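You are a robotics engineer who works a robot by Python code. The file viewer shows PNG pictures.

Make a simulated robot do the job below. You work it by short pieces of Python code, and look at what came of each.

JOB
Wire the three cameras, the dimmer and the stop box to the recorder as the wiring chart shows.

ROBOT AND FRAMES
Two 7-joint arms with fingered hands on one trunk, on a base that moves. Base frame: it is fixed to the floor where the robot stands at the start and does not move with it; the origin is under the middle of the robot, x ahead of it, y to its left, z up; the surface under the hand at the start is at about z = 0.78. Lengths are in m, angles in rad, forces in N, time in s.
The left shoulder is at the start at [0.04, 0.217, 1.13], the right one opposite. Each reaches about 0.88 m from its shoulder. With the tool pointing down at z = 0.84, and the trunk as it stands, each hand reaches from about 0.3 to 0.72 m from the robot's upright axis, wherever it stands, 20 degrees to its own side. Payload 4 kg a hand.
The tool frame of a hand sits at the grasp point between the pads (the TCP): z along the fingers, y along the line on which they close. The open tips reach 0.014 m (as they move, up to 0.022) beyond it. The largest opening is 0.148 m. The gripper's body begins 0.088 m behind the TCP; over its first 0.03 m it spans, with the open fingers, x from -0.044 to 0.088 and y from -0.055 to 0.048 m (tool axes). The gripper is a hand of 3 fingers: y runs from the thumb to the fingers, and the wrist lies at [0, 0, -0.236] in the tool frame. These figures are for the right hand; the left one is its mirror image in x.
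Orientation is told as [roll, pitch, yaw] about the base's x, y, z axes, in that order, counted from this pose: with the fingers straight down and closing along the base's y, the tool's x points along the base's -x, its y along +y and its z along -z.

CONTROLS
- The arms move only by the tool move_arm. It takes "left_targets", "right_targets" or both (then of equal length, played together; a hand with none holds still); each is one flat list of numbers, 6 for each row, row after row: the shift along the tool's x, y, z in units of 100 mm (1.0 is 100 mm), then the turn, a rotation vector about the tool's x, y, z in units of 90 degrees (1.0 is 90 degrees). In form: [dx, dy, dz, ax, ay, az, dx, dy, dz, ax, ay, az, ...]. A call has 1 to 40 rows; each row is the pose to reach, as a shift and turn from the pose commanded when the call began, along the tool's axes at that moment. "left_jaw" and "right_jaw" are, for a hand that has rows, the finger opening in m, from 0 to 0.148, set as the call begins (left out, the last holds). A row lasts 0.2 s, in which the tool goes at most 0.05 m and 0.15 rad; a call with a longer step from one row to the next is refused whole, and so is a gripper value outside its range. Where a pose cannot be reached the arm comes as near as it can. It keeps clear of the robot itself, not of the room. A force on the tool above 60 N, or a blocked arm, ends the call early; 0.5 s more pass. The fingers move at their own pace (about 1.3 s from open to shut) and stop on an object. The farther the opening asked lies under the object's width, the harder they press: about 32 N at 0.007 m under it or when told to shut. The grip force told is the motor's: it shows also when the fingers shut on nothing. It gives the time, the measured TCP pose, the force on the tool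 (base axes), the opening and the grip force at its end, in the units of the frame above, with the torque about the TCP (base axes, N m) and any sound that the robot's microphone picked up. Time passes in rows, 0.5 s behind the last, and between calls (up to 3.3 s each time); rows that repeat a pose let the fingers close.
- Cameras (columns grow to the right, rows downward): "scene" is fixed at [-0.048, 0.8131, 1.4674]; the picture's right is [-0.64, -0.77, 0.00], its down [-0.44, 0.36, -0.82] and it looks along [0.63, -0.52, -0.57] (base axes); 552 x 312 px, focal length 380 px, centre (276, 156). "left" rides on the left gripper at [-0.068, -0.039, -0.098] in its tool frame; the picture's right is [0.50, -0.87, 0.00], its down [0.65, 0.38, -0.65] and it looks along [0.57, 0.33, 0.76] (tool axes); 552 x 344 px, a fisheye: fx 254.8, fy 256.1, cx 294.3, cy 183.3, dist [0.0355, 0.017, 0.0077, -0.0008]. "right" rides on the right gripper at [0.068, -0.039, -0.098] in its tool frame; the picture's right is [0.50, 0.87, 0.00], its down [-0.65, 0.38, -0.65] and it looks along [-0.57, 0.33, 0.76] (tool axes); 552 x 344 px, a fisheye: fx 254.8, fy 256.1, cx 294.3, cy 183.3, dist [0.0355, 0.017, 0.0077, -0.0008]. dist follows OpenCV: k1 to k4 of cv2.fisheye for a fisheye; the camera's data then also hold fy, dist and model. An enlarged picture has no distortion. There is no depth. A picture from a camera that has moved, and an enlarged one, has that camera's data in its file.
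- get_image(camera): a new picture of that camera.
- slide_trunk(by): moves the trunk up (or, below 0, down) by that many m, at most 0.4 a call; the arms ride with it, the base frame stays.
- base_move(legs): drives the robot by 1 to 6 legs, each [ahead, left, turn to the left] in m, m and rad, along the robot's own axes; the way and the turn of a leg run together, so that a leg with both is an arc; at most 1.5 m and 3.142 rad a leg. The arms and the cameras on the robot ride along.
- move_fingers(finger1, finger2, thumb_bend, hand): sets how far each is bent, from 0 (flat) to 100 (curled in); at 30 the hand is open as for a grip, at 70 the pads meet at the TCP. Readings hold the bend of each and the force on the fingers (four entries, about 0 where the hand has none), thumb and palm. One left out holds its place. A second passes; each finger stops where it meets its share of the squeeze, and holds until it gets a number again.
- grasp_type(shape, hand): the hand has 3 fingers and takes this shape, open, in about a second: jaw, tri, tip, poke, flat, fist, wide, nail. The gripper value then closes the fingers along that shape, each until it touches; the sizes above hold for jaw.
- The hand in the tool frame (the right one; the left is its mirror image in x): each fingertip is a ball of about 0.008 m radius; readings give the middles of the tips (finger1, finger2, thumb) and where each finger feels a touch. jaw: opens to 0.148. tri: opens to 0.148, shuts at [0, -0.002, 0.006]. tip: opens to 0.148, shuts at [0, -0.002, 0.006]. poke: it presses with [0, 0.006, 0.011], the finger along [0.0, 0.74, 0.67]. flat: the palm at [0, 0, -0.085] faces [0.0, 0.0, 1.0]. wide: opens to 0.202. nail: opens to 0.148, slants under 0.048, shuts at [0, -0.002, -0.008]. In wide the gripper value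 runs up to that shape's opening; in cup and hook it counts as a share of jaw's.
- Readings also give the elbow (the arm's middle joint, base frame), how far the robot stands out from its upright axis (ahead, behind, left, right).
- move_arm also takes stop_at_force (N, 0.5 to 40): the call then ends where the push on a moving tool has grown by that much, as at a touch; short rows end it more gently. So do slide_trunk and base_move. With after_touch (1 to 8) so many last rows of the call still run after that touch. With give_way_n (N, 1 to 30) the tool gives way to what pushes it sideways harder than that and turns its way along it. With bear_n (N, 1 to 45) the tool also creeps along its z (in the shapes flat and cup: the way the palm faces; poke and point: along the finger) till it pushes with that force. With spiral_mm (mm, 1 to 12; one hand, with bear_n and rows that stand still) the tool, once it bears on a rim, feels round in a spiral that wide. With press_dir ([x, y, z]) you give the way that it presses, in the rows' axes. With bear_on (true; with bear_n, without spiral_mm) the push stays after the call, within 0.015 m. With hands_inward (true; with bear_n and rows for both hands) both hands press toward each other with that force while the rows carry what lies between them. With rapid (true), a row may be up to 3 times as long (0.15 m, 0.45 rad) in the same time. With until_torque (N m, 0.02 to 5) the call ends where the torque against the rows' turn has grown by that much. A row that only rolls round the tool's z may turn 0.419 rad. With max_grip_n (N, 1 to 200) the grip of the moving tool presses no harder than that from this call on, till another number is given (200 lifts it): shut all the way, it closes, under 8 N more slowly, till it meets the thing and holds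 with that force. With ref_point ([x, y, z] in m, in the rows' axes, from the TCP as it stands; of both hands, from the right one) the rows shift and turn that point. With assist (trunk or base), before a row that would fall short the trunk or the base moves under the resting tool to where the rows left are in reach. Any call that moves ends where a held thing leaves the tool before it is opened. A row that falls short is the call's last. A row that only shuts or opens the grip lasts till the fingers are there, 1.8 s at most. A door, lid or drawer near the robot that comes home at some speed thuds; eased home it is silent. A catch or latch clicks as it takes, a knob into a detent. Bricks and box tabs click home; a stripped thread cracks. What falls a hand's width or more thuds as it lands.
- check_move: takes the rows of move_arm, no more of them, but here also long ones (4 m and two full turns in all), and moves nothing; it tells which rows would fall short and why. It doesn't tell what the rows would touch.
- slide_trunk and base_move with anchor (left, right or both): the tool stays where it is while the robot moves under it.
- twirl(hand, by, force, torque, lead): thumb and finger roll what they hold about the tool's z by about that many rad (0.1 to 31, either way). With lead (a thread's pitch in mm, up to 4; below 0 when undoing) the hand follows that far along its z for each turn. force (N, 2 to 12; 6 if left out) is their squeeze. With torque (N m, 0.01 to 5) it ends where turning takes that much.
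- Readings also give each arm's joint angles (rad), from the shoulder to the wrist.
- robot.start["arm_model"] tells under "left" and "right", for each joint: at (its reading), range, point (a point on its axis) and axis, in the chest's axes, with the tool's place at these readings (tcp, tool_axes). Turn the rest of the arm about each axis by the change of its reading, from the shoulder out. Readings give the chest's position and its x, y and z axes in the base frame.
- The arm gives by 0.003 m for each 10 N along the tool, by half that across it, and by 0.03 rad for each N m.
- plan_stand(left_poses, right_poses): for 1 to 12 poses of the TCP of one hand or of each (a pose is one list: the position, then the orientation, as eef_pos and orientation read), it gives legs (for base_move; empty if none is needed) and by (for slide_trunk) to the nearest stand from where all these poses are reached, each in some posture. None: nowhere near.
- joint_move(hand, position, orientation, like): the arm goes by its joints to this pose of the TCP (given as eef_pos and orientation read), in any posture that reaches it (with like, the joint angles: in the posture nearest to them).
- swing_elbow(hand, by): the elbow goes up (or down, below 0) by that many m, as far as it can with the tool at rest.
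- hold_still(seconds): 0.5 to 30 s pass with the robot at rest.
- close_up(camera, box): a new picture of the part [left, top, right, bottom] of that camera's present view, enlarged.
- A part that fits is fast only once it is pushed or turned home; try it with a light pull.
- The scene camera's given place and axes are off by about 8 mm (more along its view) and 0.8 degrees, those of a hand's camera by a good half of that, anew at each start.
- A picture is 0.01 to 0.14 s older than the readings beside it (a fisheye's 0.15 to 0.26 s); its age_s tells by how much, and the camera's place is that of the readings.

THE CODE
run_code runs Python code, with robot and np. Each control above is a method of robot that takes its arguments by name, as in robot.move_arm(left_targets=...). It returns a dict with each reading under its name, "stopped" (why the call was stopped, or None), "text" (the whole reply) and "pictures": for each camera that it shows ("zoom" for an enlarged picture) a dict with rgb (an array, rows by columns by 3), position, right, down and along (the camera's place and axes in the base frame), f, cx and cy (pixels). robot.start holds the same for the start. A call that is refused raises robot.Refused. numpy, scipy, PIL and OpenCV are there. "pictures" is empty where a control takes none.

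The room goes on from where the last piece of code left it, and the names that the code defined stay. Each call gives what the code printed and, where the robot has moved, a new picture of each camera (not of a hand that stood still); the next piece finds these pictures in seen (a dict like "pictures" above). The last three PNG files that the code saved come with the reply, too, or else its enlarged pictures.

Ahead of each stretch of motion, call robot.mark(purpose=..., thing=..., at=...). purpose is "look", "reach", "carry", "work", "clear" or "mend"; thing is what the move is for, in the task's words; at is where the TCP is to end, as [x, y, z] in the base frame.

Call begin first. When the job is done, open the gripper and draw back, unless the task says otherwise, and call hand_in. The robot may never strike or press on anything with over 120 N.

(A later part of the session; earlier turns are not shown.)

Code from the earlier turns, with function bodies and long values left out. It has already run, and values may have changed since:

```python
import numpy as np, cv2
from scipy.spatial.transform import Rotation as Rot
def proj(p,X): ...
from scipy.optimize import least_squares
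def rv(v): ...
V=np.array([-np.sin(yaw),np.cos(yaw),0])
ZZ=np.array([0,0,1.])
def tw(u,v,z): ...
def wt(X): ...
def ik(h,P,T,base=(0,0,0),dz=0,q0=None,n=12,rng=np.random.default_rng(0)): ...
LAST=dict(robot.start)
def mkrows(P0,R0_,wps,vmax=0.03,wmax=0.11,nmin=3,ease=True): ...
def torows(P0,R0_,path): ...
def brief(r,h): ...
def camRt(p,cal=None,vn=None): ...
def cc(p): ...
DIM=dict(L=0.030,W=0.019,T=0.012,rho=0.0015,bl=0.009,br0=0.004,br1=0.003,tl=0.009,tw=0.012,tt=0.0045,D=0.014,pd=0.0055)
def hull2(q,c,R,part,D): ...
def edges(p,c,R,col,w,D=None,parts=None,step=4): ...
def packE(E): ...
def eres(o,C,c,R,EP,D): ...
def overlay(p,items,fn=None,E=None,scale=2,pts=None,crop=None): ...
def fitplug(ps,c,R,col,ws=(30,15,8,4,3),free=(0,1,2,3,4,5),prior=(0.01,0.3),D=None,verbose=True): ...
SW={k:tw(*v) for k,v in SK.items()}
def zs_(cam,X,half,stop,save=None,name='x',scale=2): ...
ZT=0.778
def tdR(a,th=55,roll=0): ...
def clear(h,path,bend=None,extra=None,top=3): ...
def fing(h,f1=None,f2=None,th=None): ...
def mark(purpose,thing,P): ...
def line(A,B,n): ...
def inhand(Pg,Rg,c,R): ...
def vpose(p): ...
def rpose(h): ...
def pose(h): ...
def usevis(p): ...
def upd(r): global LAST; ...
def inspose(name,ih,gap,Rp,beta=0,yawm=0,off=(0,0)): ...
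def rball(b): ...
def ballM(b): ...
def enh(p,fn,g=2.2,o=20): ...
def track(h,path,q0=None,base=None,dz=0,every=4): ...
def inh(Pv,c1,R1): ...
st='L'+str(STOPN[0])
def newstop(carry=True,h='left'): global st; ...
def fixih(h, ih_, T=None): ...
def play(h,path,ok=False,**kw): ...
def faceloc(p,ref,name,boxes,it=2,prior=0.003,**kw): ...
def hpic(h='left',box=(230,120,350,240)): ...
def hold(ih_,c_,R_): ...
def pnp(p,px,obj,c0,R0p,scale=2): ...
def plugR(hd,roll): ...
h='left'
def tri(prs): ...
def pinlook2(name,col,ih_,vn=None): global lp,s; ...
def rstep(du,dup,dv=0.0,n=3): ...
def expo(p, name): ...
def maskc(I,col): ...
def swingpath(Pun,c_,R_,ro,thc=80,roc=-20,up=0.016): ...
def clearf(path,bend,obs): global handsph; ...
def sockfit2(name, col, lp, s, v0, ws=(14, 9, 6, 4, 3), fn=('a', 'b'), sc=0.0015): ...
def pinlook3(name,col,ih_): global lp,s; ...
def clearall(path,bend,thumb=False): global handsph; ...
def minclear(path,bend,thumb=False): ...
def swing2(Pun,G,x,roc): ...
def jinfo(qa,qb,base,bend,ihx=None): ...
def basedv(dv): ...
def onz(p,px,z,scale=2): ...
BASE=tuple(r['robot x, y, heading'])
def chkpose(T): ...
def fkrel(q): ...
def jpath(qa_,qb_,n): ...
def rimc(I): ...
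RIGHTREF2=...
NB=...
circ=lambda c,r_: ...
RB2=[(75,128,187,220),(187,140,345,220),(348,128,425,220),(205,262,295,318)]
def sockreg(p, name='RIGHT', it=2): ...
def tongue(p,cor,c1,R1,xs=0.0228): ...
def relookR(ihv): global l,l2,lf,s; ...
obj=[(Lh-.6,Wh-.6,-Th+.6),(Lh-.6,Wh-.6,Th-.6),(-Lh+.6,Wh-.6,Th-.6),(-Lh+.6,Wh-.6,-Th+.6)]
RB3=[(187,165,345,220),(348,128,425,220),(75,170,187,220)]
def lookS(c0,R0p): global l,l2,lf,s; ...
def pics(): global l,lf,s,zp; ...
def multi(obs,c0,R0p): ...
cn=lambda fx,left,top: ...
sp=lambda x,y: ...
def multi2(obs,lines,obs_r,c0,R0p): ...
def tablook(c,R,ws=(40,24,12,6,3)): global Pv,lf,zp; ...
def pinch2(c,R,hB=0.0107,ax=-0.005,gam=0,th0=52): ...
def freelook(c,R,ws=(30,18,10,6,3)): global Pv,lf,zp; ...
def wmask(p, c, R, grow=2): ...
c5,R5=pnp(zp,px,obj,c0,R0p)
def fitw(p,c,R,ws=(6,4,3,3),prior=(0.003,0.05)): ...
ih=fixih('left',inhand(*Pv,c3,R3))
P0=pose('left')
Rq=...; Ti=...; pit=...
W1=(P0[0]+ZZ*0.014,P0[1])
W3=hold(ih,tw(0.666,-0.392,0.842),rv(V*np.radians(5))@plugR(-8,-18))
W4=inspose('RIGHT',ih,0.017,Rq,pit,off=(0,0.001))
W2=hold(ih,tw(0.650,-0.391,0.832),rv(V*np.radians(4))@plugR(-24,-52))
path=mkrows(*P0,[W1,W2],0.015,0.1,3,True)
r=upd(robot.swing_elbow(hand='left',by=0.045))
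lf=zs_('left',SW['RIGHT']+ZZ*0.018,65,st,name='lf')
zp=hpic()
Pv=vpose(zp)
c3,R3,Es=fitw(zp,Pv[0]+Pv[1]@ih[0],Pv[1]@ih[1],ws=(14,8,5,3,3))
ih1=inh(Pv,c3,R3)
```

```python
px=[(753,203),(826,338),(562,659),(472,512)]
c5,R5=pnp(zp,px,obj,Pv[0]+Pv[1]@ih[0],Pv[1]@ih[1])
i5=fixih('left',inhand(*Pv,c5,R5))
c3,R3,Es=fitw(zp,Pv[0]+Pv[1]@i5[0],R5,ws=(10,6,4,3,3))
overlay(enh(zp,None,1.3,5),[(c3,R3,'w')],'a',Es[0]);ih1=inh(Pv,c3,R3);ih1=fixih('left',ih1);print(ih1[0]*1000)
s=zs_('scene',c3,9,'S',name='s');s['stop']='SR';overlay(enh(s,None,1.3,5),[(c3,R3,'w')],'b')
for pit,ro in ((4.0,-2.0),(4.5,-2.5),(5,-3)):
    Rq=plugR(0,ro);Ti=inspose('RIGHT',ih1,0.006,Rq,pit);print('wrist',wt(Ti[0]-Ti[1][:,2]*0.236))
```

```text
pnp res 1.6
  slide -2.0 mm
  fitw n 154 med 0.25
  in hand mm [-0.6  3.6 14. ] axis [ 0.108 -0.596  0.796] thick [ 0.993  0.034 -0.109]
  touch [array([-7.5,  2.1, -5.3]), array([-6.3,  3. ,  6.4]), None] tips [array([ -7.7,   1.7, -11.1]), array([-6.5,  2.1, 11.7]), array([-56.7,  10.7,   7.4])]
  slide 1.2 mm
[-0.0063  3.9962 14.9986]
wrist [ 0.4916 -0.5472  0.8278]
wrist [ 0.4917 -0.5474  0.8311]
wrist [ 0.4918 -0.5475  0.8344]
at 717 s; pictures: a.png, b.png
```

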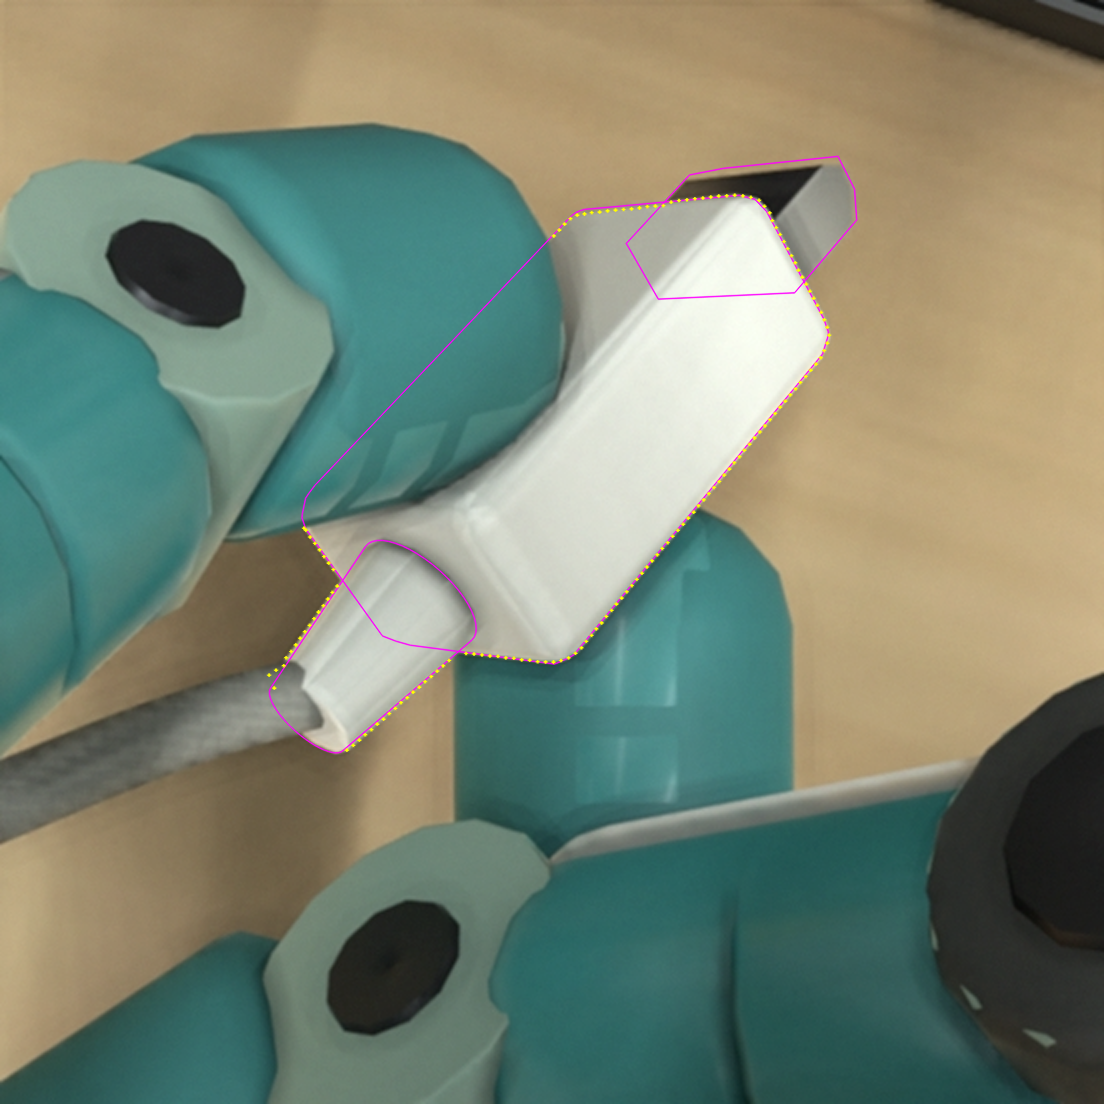

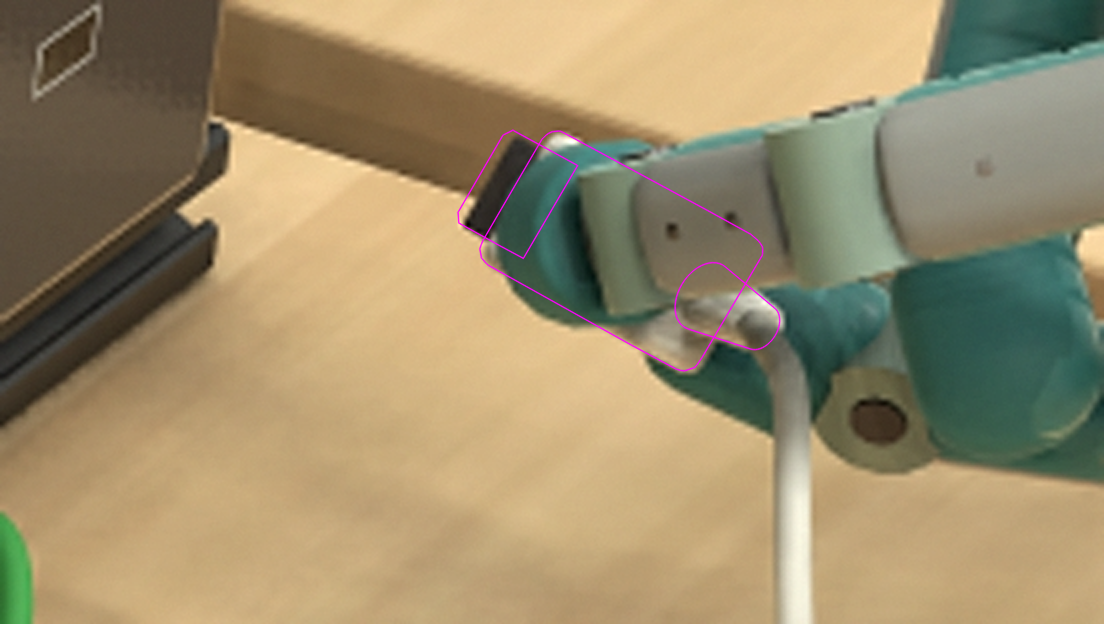

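```python
ih=(0.5*(ih1[0]+inhand(*Pv,c3,R3)[0]),ih1[1])
usevis(zp);P0=pose('left')
def standP(hd_,pit): return rv(ZZ*np.radians(hd_))@rv(V*np.radians(pit))@plugR(0,-90)
cS=tw(0.636,-0.387,ZT+0.0003+0.0085*np.cos(np.radians(6))+0.015*np.sin(np.radians(6))+0.0015)
Ts=hold(ih,cS,standP(-40,6));Tu=(Ts[0]+ZZ*0.012,Ts[1])
path=mkrows(*P0,[Tu,Ts],0.015,0.1,3,True);print(len(path))
q=track('left',path,every=5);clear('left',path,(66,68,100));clear('left',[Ts],(63.5,63.5,100))
for hd_ in (-42,-50):
    Pw=pinch2(tw(0.636,-0.387,0.7891),standP(hd_,8),hB=0.0108,gam=7);p2=mkrows(*Ts,[Pw],0.01,0.07);track('left',p2,q0=q,every=30);clear('left',[Pw],(63.5,63.5,100))
    print(robot.check_move(left_targets=torows(*P0,path+p2))['text'].split('\n')[0])
```

```text
visual-read tcp mm [ 0.  -0.8 -0.7] [0.06 0.12 0.03]
9
    4 [ 0.74  0.97 -0.94  1.98  0.91 -1.16 -2.22] elb [ 0.32 -0.07  0.98] m 0.54 dq 0.13
    8 [ 0.7   0.98 -0.94  1.91  0.93 -1.01 -2.31] elb [ 0.31 -0.07  0.97] m 0.61 dq 0.01
   clearance mm: [('table', np.float64(5.1), 'f2tip', 8), ('MIDlens', np.float64(58.4), 'cam', 8), ('RIGHTlens', np.float64(63.4), 'f1tip', 0)]
   clearance mm: [('table', np.float64(2.0), 'f2tip', 0), ('MIDlens', np.float64(58.4), 'cam', 0), ('MID', np.float64(71.3), 'cam', 0)]
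    4 [ 0.82  1.   -1.02  1.72  1.41 -0.88 -2.9 ] elb [ 0.32 -0.07  0.99] m 0.10 dq 0.07
   clearance mm: [('table', np.float64(1.0), 'f1tip', 0), ('MIDlens', np.float64(25.5), 'cam', 0), ('MID', np.float64(37.1), 'cam', 0)]
every row is in reach
    4 [ 1.17  1.06 -1.53  1.7   1.48 -0.6  -3.  ] elb [ 0.34 -0.06  1.05] m 0.00 dq 0.51
    5 [ 1.82  0.86 -2.57  1.66  0.28  0.06 -1.8 ] elb [ 0.39 -0.12  1.17] m 0.00 dq 1.21
    6 [ 1.81  0.85 -2.57  1.63  0.15  0.11 -1.69] elb [ 0.39 -0.12  1.17] m 0.00 dq 0.14
   clearance mm: [('table', np.float64(1.0), 'f1tip', 0), ('MIDlens', np.float64(16.5), 'cam', 0), ('MID', np.float64(25.8), 'cam', 0)]
every row is in reach
at 717 s; pictures: scene
```

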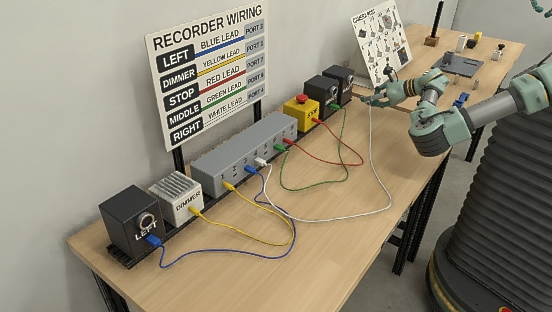

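```python
import io,contextlib
def qtrack(path,q0):
    q=np.array(q0);mm=9
    for P_,R_ in path:
        s_=ik('left',P_,R_,BASE,-0.004,q0=q,n=1)
        if not s_: return None,-1,None
        q=s_[0][0];mm=min(mm,s_[0][2]);e=s_[0][1]
    return q,mm,e
qn=np.array(LAST['left_joint angles'])
for (u_,v_) in ((0.636,-0.387),(0.636,-0.42),(0.636,-0.445),(0.61,-0.42),(0.655,-0.43),(0.58,-0.40)):
    out=[]
    for hh in (-50,-57,-64):
        Pw=pinch2(tw(u_,v_,0.7891),standP(hh+7,8),hB=0.0108,gam=7)
        q,mm,e=qtrack(mkrows(*P0,[Pw],0.03,0.12,3,False),qn)
        out.append((hh,None if q is None else q[4:].round(2).tolist(),round(mm,2)))
    print(u_,v_,out);clear('left',[Pw],(63.5,63.5,100),extra=NB,top=3)
```

```text
0.636 -0.387 [(-50, [1.45, -0.89, -2.94], np.float64(0.07)), (-57, [0.06, 0.11, -1.61], np.float64(0.0)), (-64, None, -1)]
   clearance mm: [('table', np.float64(1.0), 'f1tip', 0), ('MIDlens', np.float64(11.8), 'cam', 0), ('MID', np.float64(16.4), 'cam', 0)]
0.636 -0.42 [(-50, [1.37, -0.94, -2.83], np.float64(0.17)), (-57, None, -1), (-64, [0.14, 0.22, -1.77], np.float64(0.0))]
   clearance mm: [('table', np.float64(1.0), 'f1tip', 0), ('RIGHT', np.float64(16.6), 'cam', 0), ('RIGHTlens', np.float64(17.4), 'cam', 0)]
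0.636 -0.445 [(-50, [1.32, -0.98, -2.76], np.float64(0.24)), (-57, [1.51, -0.76, -3.0], np.float64(0.0)), (-64, [0.27, 0.18, -1.83], np.float64(0.0))]
   clearance mm: [('table', np.float64(1.0), 'f1tip', 0), ('RIGHTlens', np.float64(3.7), 'cam', 0), ('RIGHT', np.float64(16.4), 'cam', 0)]
0.61 -0.42 [(-50, [1.3, -0.94, -2.73], np.float64(0.27)), (-57, [1.49, -0.9, -3.0], np.float64(0.0)), (-64, [0.12, 0.13, -1.74], np.float64(0.0))]
   clearance mm: [('table', np.float64(1.0), 'f1tip', 0), ('RIGHTlens', np.float64(37.3), 'cam', 0), ('RIGHT', np.float64(42.5), 'cam', 0)]
0.655 -0.43 [(-50, [1.4, -0.96, -2.87], np.float64(0.13)), (-57, None, -1), (-64, [0.17, 0.28, -1.79], np.float64(0.0))]
   clearance mm: [('RIGHT', np.float64(-2.6), 'cam', 0), ('RIGHTlens', np.float64(-0.3), 'cam', 0), ('table', np.float64(1.0), 'f1tip', 0)]
0.58 -0.4 [(-50, [1.25, -0.9, -2.69], np.float64(0.32)), (-57, [1.45, -0.85, -2.97], np.float64(0.04)), (-64, None, -1)]
   clearance mm: [('table', np.float64(1.0), 'f1tip', 0), ('MIDlens', np.float64(66.5), 'cam', 0), ('nbtable', np.float64(69.8), 'f2tip', 0)]
at 717 s; pictures: none, as the robot has not moved
```

```python
def pinch3(c,R,hB=0.0107,ax=-0.005,gam=0,rho=0,th0=52,b=63.5,dx=0.0):
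    a=R[:,0]*[1,1,0];a/=np.linalg.norm(a);pit=np.degrees(np.arcsin(-R[2,0]))
    Rh=rv(R[:,1]*np.radians(-gam))@rv(R[:,0]*np.radians(-rho))@tdR(a,th0-pit)
    P=c+R[:,0]*ax-Rh@(ballM(67)+np.array([dx,0,0]));rb=rball(b)
    low=min((P+Rh@np.array([sx*rb*0.866,rb/2,0.006]))[2] for sx in(-1,1));P=P+R[:,1]*(ZT+hB-low)/R[2,1]
    return P,Rh
cT,RT=tw(0.625,-0.405,0.7891),standP(-49,8)
for gam,rho,th0 in ((7,0,52),(7,0,56),(7,0,48),(4,2,52),(2.5,4,52),(0,7,52)):
    Pw=pinch3(cT,RT,gam=gam,rho=rho,th0=th0);i_=inhand(*Pw,cT,RT)
    q,mm,e=qtrack(mkrows(*P0,[Pw],0.03,0.12,3,False),qn)
    sols=[s_ for s_ in ik('left',*Pw,BASE,-0.004,n=30) if s_[0][5]<0 and s_[0][6]<0]
    best=max(sols,key=lambda s_:s_[2]) if sols else None
    print(gam,rho,th0,'thick',i_[1][:,2].round(3),'contact',(i_[1].T@(ballM(67)-i_[0])*1000).round(1),'tracked',None if q is None else q.round(2),round(mm,2),'best',None if best is None else (best[0].round(2),round(best[2],2)))
```

```text
7 0 52 thick [ 0.993 -0.075  0.096] contact [-5.  2.  0.] tracked None -1 best None
7 0 56 thick [ 0.993 -0.068  0.101] contact [-5.   2.2  0. ] tracked [ 1.76  0.9  -2.48  1.71  1.18  0.04 -2.72] 0.08 best None
7 0 48 thick [ 0.993 -0.082  0.091] contact [-5.   1.8 -0. ] tracked None -1 best None
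4 2 52 thick [ 0.997 -0.016  0.076] contact [-5.   2.5  0. ] tracked [ 0.83  0.99 -1.01  1.72  1.52 -0.91 -2.98] 0.02 best (array([ 1.51,  1.01, -2.02,  1.72,  1.52, -0.37, -2.94]), np.float64(0.07))
2.5 4 52 thick [0.997 0.028 0.077] contact [-5.  3.  0.] tracked [ 0.82  0.98 -1.    1.72  1.53 -0.92 -2.94] 0.06 best (array([ 1.16,  1.04, -1.5 ,  1.72,  1.53, -0.65, -2.92]), np.float64(0.08))
0 7 52 thick [0.993 0.096 0.075] contact [-5.   3.9  0. ] tracked [ 0.81  0.98 -0.97  1.72  1.52 -0.93 -2.87] 0.13 best (array([ 1.13,  1.04, -1.45,  1.72,  1.53, -0.66, -2.86]), np.float64(0.15))
at 717 s; pictures: none, as the robot has not moved
```

```python
from PIL import Image
a=robot.get_image(camera='scene');b=robot.get_image(camera='left')
Image.fromarray(a['pictures']['scene']['rgb']).resize((1104,624),Image.LANCZOS).save('a.png')
Image.fromarray(b['pictures']['left']['rgb']).resize((1104,688),Image.LANCZOS).save('b.png')
s=zs_('scene',tw(0.66,-0.39,0.82),45,'S',name='s');overlay(enh(s,None,1.0,3),[],'c')
print(h, ih[0], ih[1].round(3), wt(cS), wt(Ts[0]), wt(pose('left')[0]), wt(P0))
```

```text
Traceback (most recent call last):
  File "code639", line 6, in <module>
    print(h, ih[0], ih[1].round(3), wt(cS), wt(Ts[0]), wt(pose('left')[0]), wt(P0))
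                                                                            ~~^^^^
  File "code8", line 26, in wt
    def wt(X): return np.array([X@U,X@V,X[2]])
                                ~^~
ValueError: setting an array element with a sequence. The requested array has an inhomogeneous shape after 2 dimensions. The detected shape was (2, 3) + inhomogeneous part.
at 717 s; pictures: a.png, b.png, c.png
```

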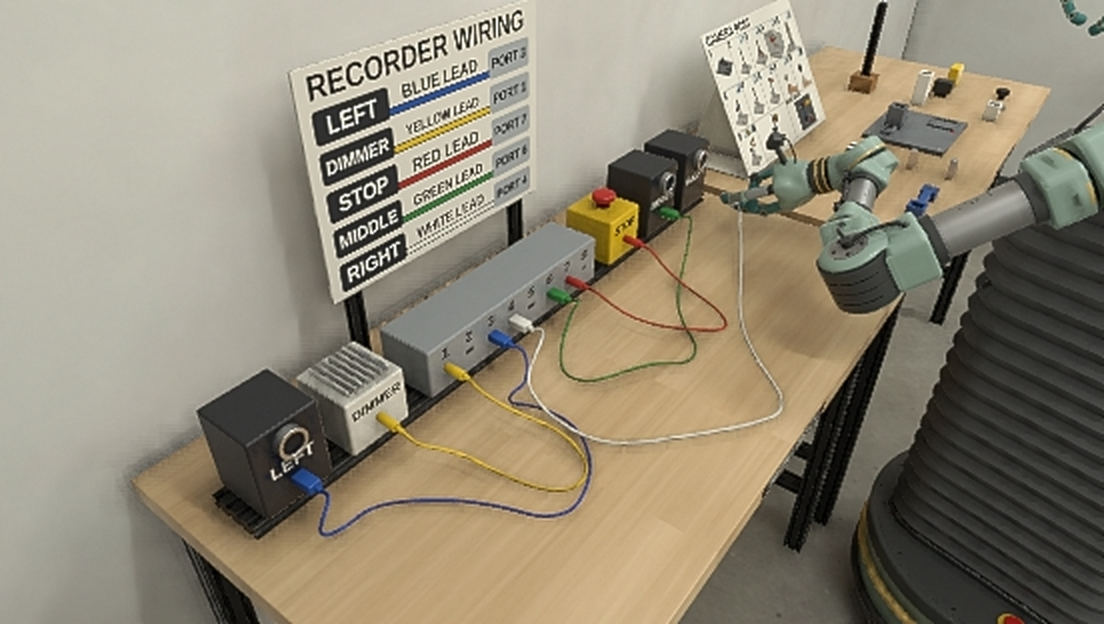

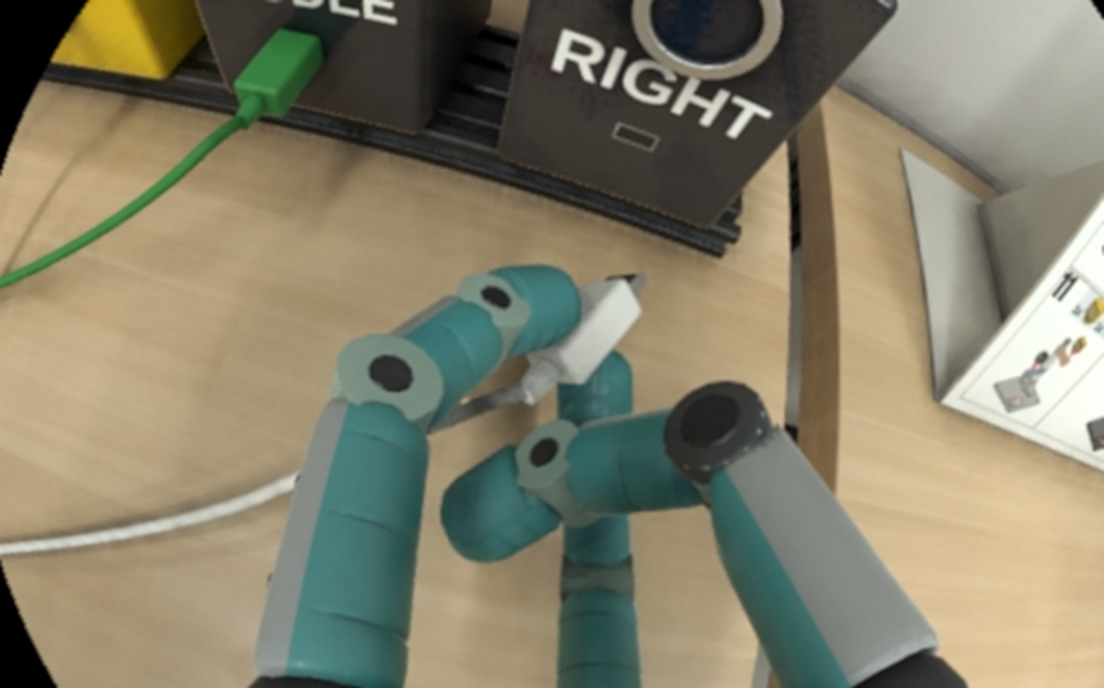

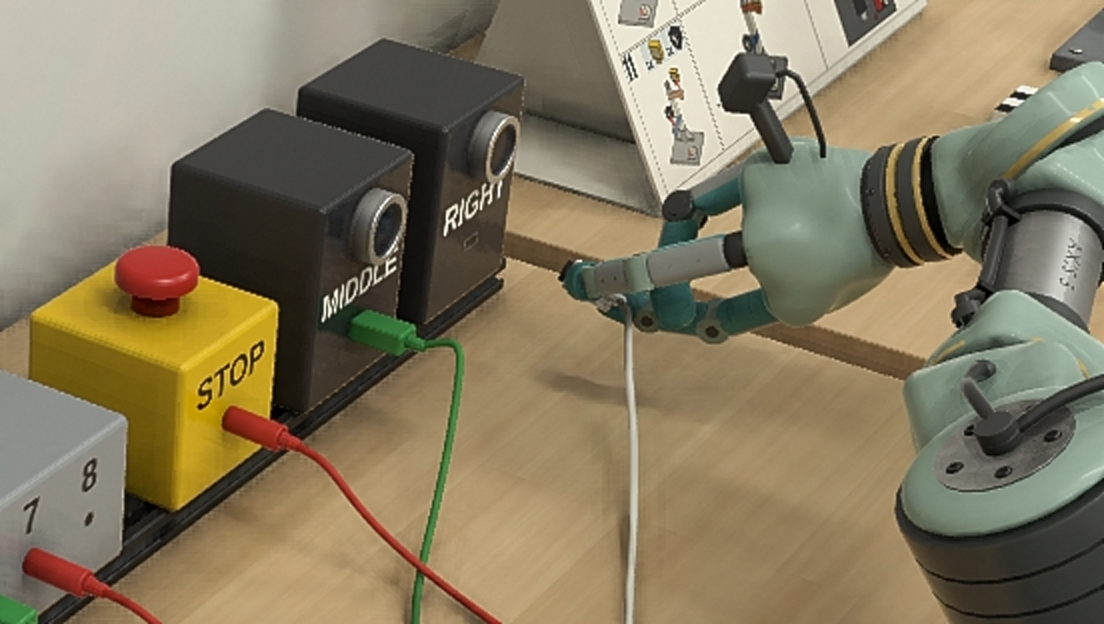

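```python
print(h, ih[0], ih[1].round(3)); print(wt(cS), wt(Ts[0]), wt(pose('left')[0]), DIM)
q0=LAST['left_joint angles'];Pc=pose('left')
for (u_,v_) in [(0.63,-0.40),(0.61,-0.41),(0.59,-0.41),(0.58,-0.42),(0.56,-0.42)]:
  for hd_ in (-35,-42):
    RS=standP(hd_,6);cS=tw(u_,v_,ZT+0.0015+DIM['W']/2*np.cos(np.radians(6))+DIM['L']/2*np.sin(np.radians(6)))
    Ts=hold(ih,cS,RS);path=mkrows(Pc[0],Pc[1],[(Ts[0]+ZZ*0.012,Ts[1]),Ts])
    q,m,e=qtrack(path,q0);print((u_,v_,hd_),len(path),None if q is None else (q.round(2),round(m,2),wt(e).round(3)))
    if q is None: continue
    for hp in (hd_-4,-50):
        Pp=pinch3(cS-ZZ*0.0015,standP(hp,8),0.0107,gam=2.2,rho=4.5)
        q2,m2,e2=qtrack(line(Ts,Pp,4),q);print('      pinch hd',hp,None if q2 is None else (q2.round(2),round(m2,2)))
```

```text
left [-0.0003  0.0038  0.0145] [[ 0.108 -0.039  0.993]
 [-0.596 -0.802  0.034]
 [ 0.796 -0.596 -0.109]]
[ 0.636  -0.387   0.7902] [ 0.6288 -0.3832  0.8028] [ 0.637  -0.3948  0.8401] {'L': 0.0300186, 'W': 0.01701054, 'T': 0.01200744, 'rho': 0.002, 'bl': 0.010106262, 'br0': 0.00400248, 'br1': 0.0026016119999999997, 'tl': 0.0094, 'tw': 0.012, 'tt': 0.0045, 'D': 0.012752999999999999, 'pd': 0.0055, 'ch': 0.002}
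(0.63, -0.4, -35) 9 (array([ 0.67,  0.92, -0.9 ,  1.97,  0.87, -1.18, -2.13]), np.float64(0.45), array([ 0.314, -0.086,  0.95 ]))
      pinch hd -39 (array([ 0.77,  0.97, -0.94,  1.8 ,  1.29, -0.97, -2.59]), np.float64(0.41))
      pinch hd -50 (array([ 0.74,  0.94, -0.84,  1.68,  1.58, -1.02, -3.  ]), np.float64(0.0))
(0.63, -0.4, -42) 9 (array([ 0.7 ,  0.97, -0.94,  1.92,  0.95, -1.03, -2.33]), np.float64(0.45), array([ 0.313, -0.074,  0.965]))
      pinch hd -46 (array([ 0.82,  0.98, -0.99,  1.72,  1.47, -0.92, -2.85]), np.float64(0.15))
      pinch hd -50 (array([ 0.75,  0.95, -0.86,  1.68,  1.58, -1.  , -3.  ]), np.float64(0.0))
(0.61, -0.41, -35) 9 (array([ 0.64,  0.91, -0.9 ,  2.04,  0.84, -1.25, -2.05]), np.float64(0.42), array([ 0.31 , -0.086,  0.944]))
      pinch hd -39 (array([ 0.74,  0.98, -0.94,  1.88,  1.22, -1.  , -2.49]), np.float64(0.51))
      pinch hd -50 (array([ 0.78,  0.99, -0.95,  1.77,  1.51, -0.95, -2.91]), np.float64(0.1))
(0.61, -0.41, -42) 9 (array([ 0.67,  0.96, -0.93,  2.  ,  0.91, -1.09, -2.25]), np.float64(0.42), array([ 0.309, -0.074,  0.96 ]))
      pinch hd -46 (array([ 0.79,  1.  , -0.99,  1.81,  1.39, -0.93, -2.75]), np.float64(0.25))
      pinch hd -50 (array([ 0.8 ,  1.  , -0.99,  1.77,  1.51, -0.92, -2.9 ]), np.float64(0.1))
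(0.59, -0.41, -35) 9 (array([ 0.61,  0.93, -0.9 ,  2.11,  0.81, -1.29, -2.  ]), np.float64(0.36), array([ 0.302, -0.08 ,  0.943]))
      pinch hd -39 (array([ 0.7 ,  1.01, -0.93,  1.96,  1.18, -1.01, -2.43]), np.float64(0.43))
      pinch hd -50 (array([ 0.75,  1.02, -0.95,  1.85,  1.45, -0.93, -2.84]), np.float64(0.16))
(0.59, -0.41, -42) 9 (array([ 0.64,  0.98, -0.93,  2.07,  0.87, -1.12, -2.19]), np.float64(0.38), array([ 0.301, -0.067,  0.959]))
      pinch hd -46 (array([ 0.76,  1.03, -0.99,  1.89,  1.34, -0.92, -2.68]), np.float64(0.32))
      pinch hd -50 (array([ 0.77,  1.03, -0.99,  1.85,  1.45, -0.91, -2.83]), np.float64(0.17))
(0.58, -0.42, -35) 9 (array([ 0.6 ,  0.91, -0.9 ,  2.14,  0.8 , -1.34, -1.96]), np.float64(0.33), array([ 0.303, -0.086,  0.936]))
      pinch hd -39 (array([ 0.69,  0.99, -0.93,  2.  ,  1.14, -1.04, -2.37]), np.float64(0.4))
      pinch hd -50 (array([ 0.74,  1.01, -0.95,  1.9 ,  1.4 , -0.94, -2.77]), np.float64(0.23))
(0.58, -0.42, -42) 9 (array([ 0.63,  0.96, -0.93,  2.11,  0.85, -1.17, -2.14]), np.float64(0.36), array([ 0.301, -0.071,  0.953]))
      pinch hd -46 (array([ 0.75,  1.02, -0.98,  1.94,  1.29, -0.95, -2.61]), np.float64(0.39))
      pinch hd -50 (array([ 0.76,  1.02, -0.99,  1.9 ,  1.4 , -0.92, -2.76]), np.float64(0.24))
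(0.56, -0.42, -35) 9 (array([ 0.57,  0.92, -0.9 ,  2.21,  0.78, -1.39, -1.91]), np.float64(0.27), array([ 0.295, -0.081,  0.934]))
      pinch hd -39 (array([ 0.66,  1.01, -0.92,  2.07,  1.1 , -1.06, -2.3 ]), np.float64(0.33))
      pinch hd -50 (array([ 0.71,  1.04, -0.96,  1.97,  1.34, -0.94, -2.7 ]), np.float64(0.3))
(0.56, -0.42, -42) 9 (array([ 0.59,  0.98, -0.92,  2.18,  0.82, -1.2 , -2.08]), np.float64(0.3), array([ 0.293, -0.066,  0.952]))
      pinch hd -46 (array([ 0.71,  1.05, -0.98,  2.01,  1.24, -0.95, -2.54]), np.float64(0.37))
      pinch hd -50 (array([ 0.73,  1.05, -0.99,  1.97,  1.34, -0.92, -2.69]), np.float64(0.31))
at 717 s; pictures: none, as the robot has not moved
```

```python
RS=standP(-42,6);cS=tw(0.625,-0.405,ZT+0.0114);Ts=hold(ih,cS,RS)
path=mkrows(Pc[0],Pc[1],[(Ts[0]+ZZ*0.012,Ts[1]),Ts])
clear('left',path,extra=NB,top=4);track('left',path)
print(robot.check_move(left_targets=torows(Pc[0],Pc[1],path))['text'])
print('touch on plug',[None if t is None else (ih[1].T@(np.array(t)-ih[0])*1000).round(1) for t in LAST['left_touch']])
for t in LAST['left_fingertips']: print('tip z above table',((Ts[0]+Ts[1]@np.array(t))[2]-ZT)*1000)
Pp=pinch3(cS-ZZ*0.0015,standP(-46,8),0.0107,gam=2.2,rho=4.5);print(inhand(*Pp,cS-ZZ*0.0015,standP(-46,8)));clear('left',[Pp],[63.5,63.5,100],extra=NB,top=4)
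print(wt(Pp[0]-Ts[0])*1000,np.degrees(Rot.from_matrix(Ts[1].T@Pp[1]).as_rotvec()))
```

```text
clearance mm: [('table', np.float64(4.6), 'f2tip', 8), ('nbtable', np.float64(60.4), 'f2dip', 8), ('RIGHTlens', np.float64(64.2), 'f1tip', 0), ('RIGHT', np.float64(69.0), 'f1tip', 0)]
    3 [ 0.75  0.92 -0.95  2.04  0.83 -1.33 -2.13] elb [ 0.33 -0.09  0.97] m 0.47 dq 0.16
    7 [ 0.71  0.96 -0.94  1.95  0.95 -1.06 -2.3 ] elb [ 0.31 -0.07  0.97] m 0.56 dq 0.02
    8 [ 0.7   0.96 -0.95  1.94  0.93 -1.04 -2.3 ] elb [ 0.31 -0.08  0.97] m 0.58 dq 0.02
every row is in reach
left fingertips at the last pose, as now bent (base frame): [[0.702, -0.235, 0.794], [0.692, -0.255, 0.794], [0.651, -0.228, 0.807]]
touch on plug [array([-7.8,  2.6, -5.6]), array([-6.6,  3.5,  6.1]), None]
tip z above table 14.356353510175168
tip z above table 14.663353526013111
tip z above table 28.461189669884313
(array([-0.0005,  0.0069,  0.0124]), array([[-0.0383,  0.0785,  0.9962],
       [-0.6176, -0.7856,  0.0381],
       [ 0.7856, -0.6138,  0.0785]]))
   clearance mm: [('table', np.float64(0.7), 'f1tip', 0), ('MIDlens', np.float64(34.8), 'cam', 0), ('MID', np.float64(42.9), 'cam', 0), ('RIGHT', np.float64(52.0), 'cam', 0)]
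[ 5.1477 -0.9189 -0.3539] [-3.614  13.5136  2.5982]
at 717 s; pictures: scene
```

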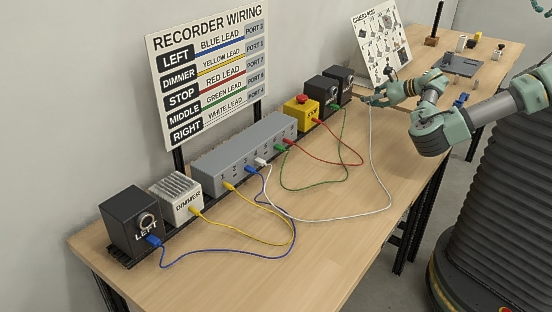

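```python
mark('mend','white plug',Ts[0]);r=play('left',path+[path[-1]])
newstop(False,'left');lf=zs_('left',SW['RIGHT'],40,st,name='lf')
try: sockreg(lf)
except Exception as e: print('sockreg',e)
zp=zs_('left',cS,58,st,name='zp');Pv=vpose(zp);c,R=Pv[0]+Pv[1]@ih[0],Pv[1]@ih[1]
overlay(enh(zp,None,1.3,5),[(c,R,'w')],'a');print(wt(c),wt(Pv[0]),wt(rpose('left')[0]))
s=zs_('scene',cS,18,'S',name='s');s['stop']='SR';overlay(enh(s,None,1.3,5),[(c,R,'w')],'b')
```

```text
t 719.4 stopped None | uvz [ 0.6168 -0.4002  0.8037] F(uvz) [ 0.2 -0.7 -0.9] T [ 0.    0.02 -0.02] w 0.0377 gf 11.6
   q [0.705, 0.983, -0.946, 1.97, 0.925, -1.042, -2.281] elb [ 0.311 -0.072  0.964] bend [66.0, 68.0, 100.0] ff [11.6, 11.6, 0.0, 0.0, 0.0, 0.1] tips [[-0.0123, 0.0055, 0.008], [0.0102, 0.0062, 0.0063], [0.0002, 0.0291, -0.0383]]
   > left joints allow a turn about the tool's z of: [1.92, -5.76]
   err mm(uvz) [-1.1 -0.1  0.7] deg [0.42 0.05 0.07] rows 10
sockreg operands could not be broadcast together with shapes (0,) (9,) 
[ 0.6241 -0.4046  0.7904] [ 0.6169 -0.4005  0.803 ] [ 0.6168 -0.4002  0.8037]
at 719 s; pictures: scene, left, a.png, b.png
```

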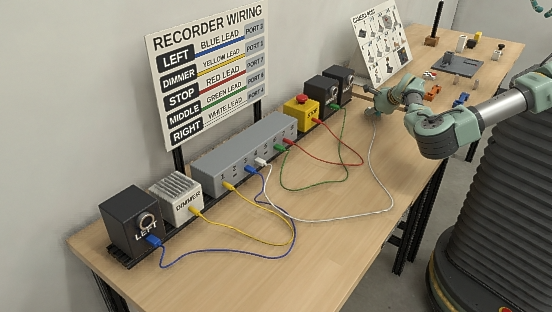

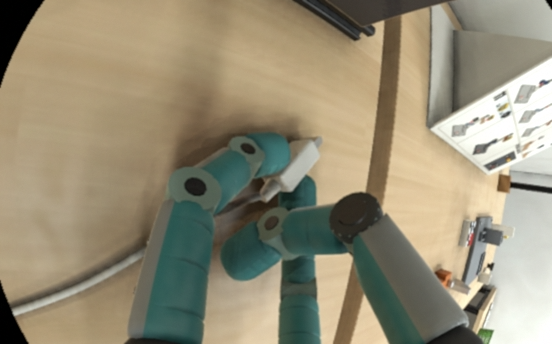

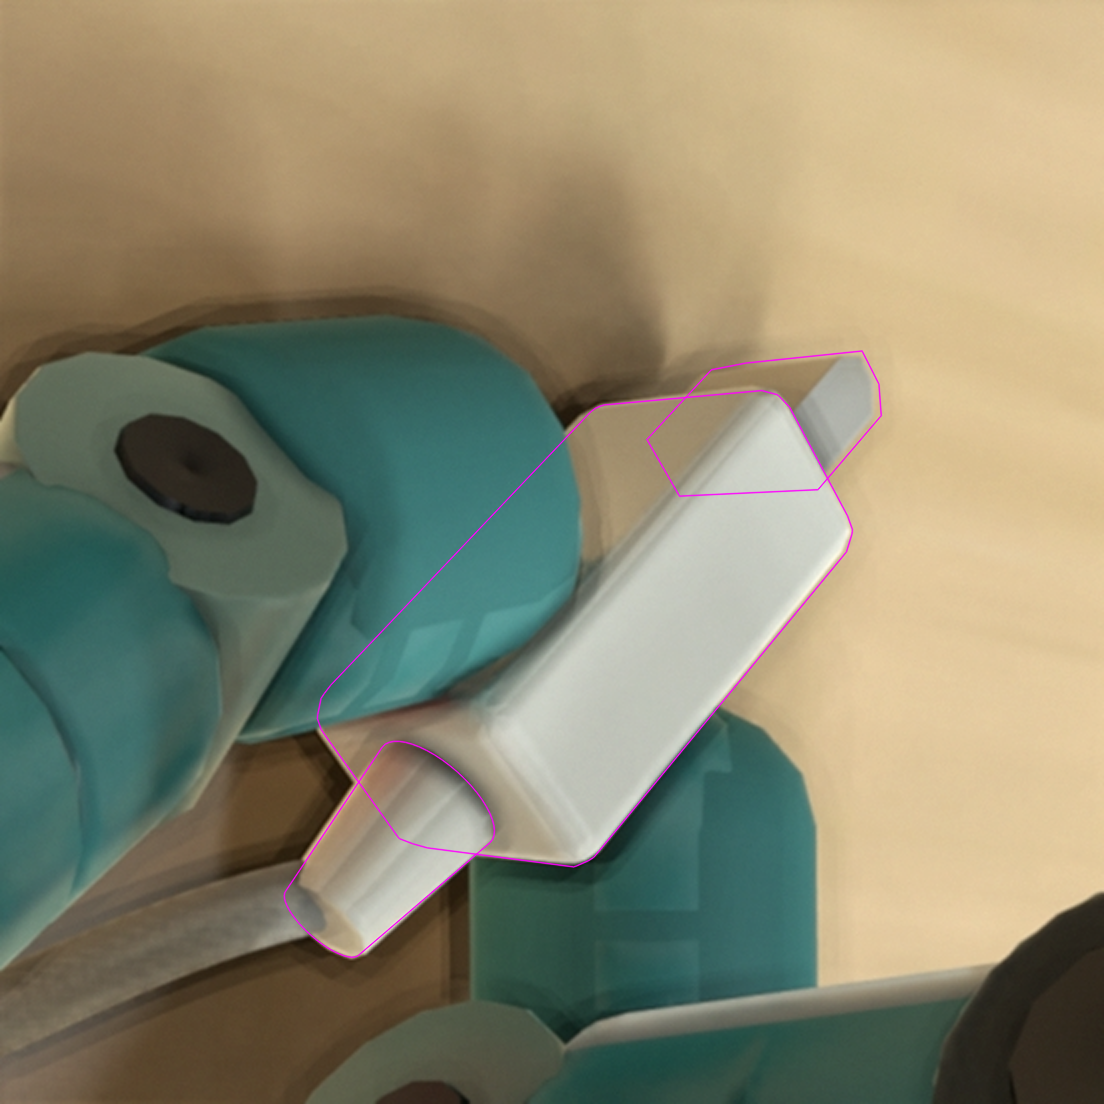

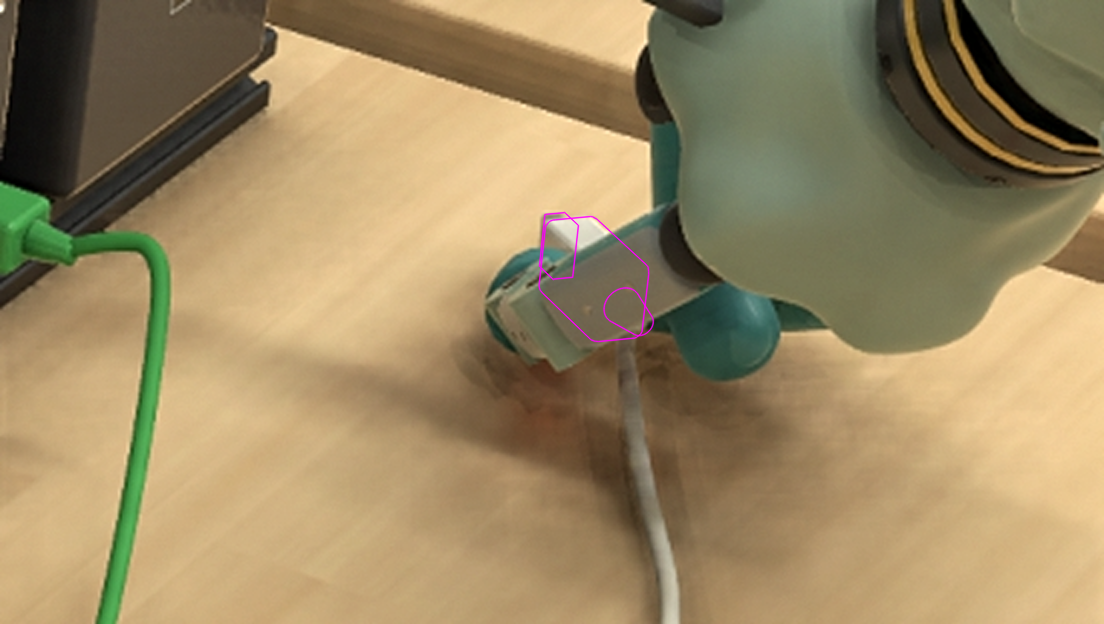

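```python
r=fing('left',63.5,63.5)
newstop(False,'left');zp=zs_('left',cS,58,st,name='zp');Pv=vpose(zp)
overlay(enh(zp,None,1.3,5),[(c,R,'w')],'a')
s=zs_('scene',cS,18,'S',name='s');s['stop']='SR';overlay(enh(s,None,1.3,5),[(c,R,'w')],'b');print(LAST['left_touch'])
```

```text
t 720.4 stopped None | uvz [ 0.6167 -0.4004  0.8036] F(uvz) [0.3 0.4 0.6] T [ 0.03 -0.02  0.  ] w 0.0363 gf 0.1
   q [0.705, 0.983, -0.946, 1.97, 0.923, -1.042, -2.281] elb [ 0.311 -0.072  0.964] bend [63.0, 62.0, 99.0] ff [0.0, 0.0, 0.1, 0.0, 0.0, 0.1] tips [[-0.0179, 0.0099, 0.0057], [0.0193, 0.0108, 0.0062], [0.0, 0.0278, -0.0369]]
[[-0.0068, 0.0059, 0.0066], [0.005, 0.0064, 0.0075], None]
at 720 s; pictures: scene, a.png, b.png
```

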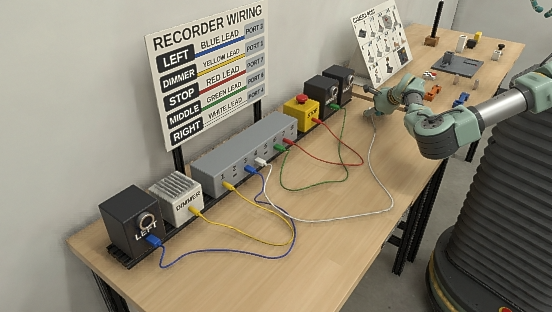

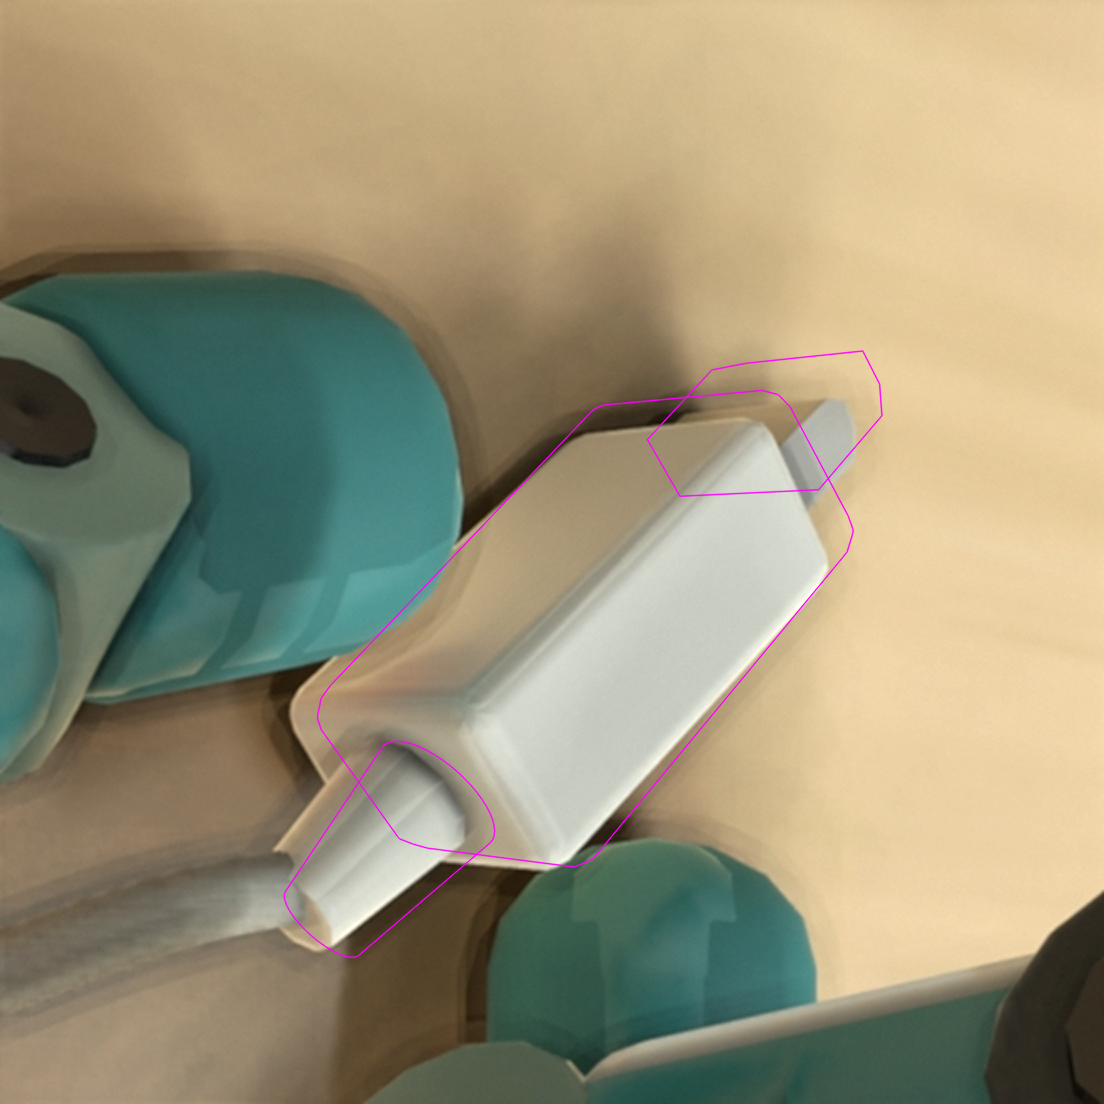

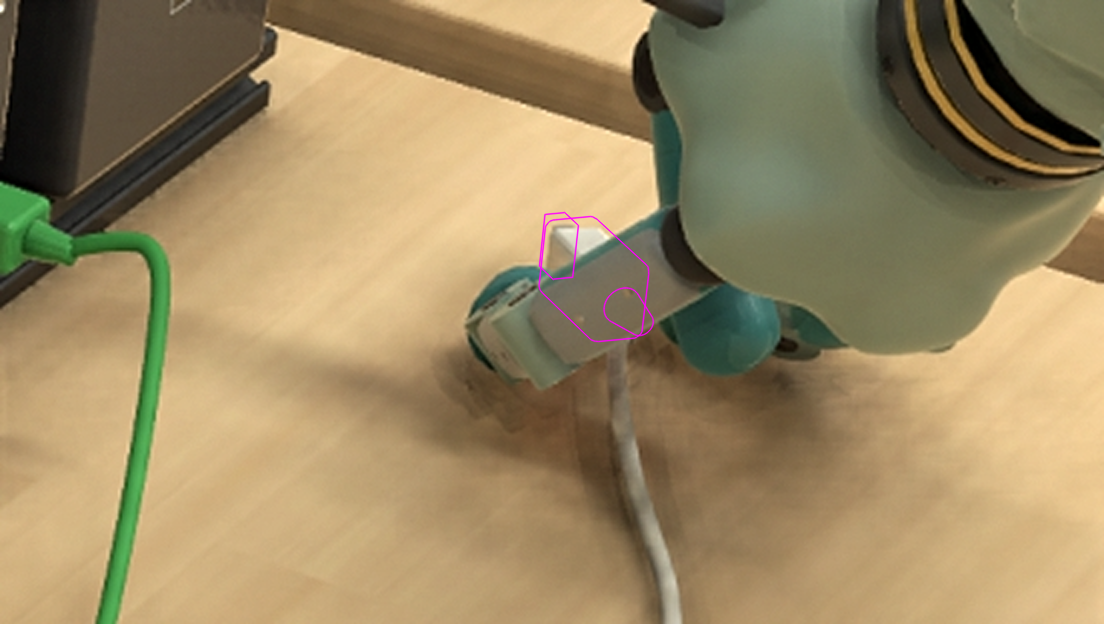

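```python
newstop(False,'left');zp=zs_('left',cS,58,st,name='zp');Pv=vpose(zp)
c1=c-ZZ*0.0015+V*0.0;R1=standP(-45,8)
c2,R2,Es=fitplug([zp],c1,R1,'w',ws=(16,10,6,4,3),prior=(0.002,0.06))
overlay(enh(zp,None,1.3,5),[(c2,R2,'w')],'a',Es[0])
def hp(R): 
    a=wt(R[:,0]);return np.degrees(np.arctan2(a[1],a[0])).round(1),np.degrees(np.arcsin(-a[2])).round(1),np.degrees(np.arcsin(R[2,2])).round(1)
def lowest(c,R):
    return min((c+R@np.array([sx*(DIM['L']/2-0.002),sy*(DIM['W']/2-0.002),sz*(DIM['T']/2-0.002)]))[2]-0.002 for sx in(-1,1) for sy in(-1,1) for sz in(-1,1))-ZT
print(wt(c2),hp(R2),lowest(c2,R2),wt(Pv[0]));inh(Pv,c2,R2)
s=zs_('scene',cS,18,'S',name='s');s['stop']='SR';overlay(enh(s,None,1.3,5),[(c2,R2,'w')],'b');print(LAST['left_touch'])
```

```text
fit n [127] med px 0.48 sd(mm,deg) [0.39 0.36 0.16 0.42 0.24 0.44]
[ 0.6232 -0.4056  0.7882] (np.float64(-50.1), np.float64(13.9), np.float64(5.9)) -0.0019785884188894265 [ 0.6168 -0.4006  0.8029]
  in hand mm [ 1.   5.4 15.8] axis [ 0.25  -0.465  0.85 ] thick [ 0.964  0.036 -0.264]
  touch [array([-10. ,   4.5,  -5.1]), array([-6.6,  2.5,  6.1]), None] tips [array([-15.4,   2.4, -15.4]), array([-6.1, -2.1, 20.4]), array([-55.5,   4.3,  13.7])]
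[[-0.0068, 0.0059, 0.0066], [0.005, 0.0064, 0.0075], None]
at 720 s; pictures: a.png, b.png
```

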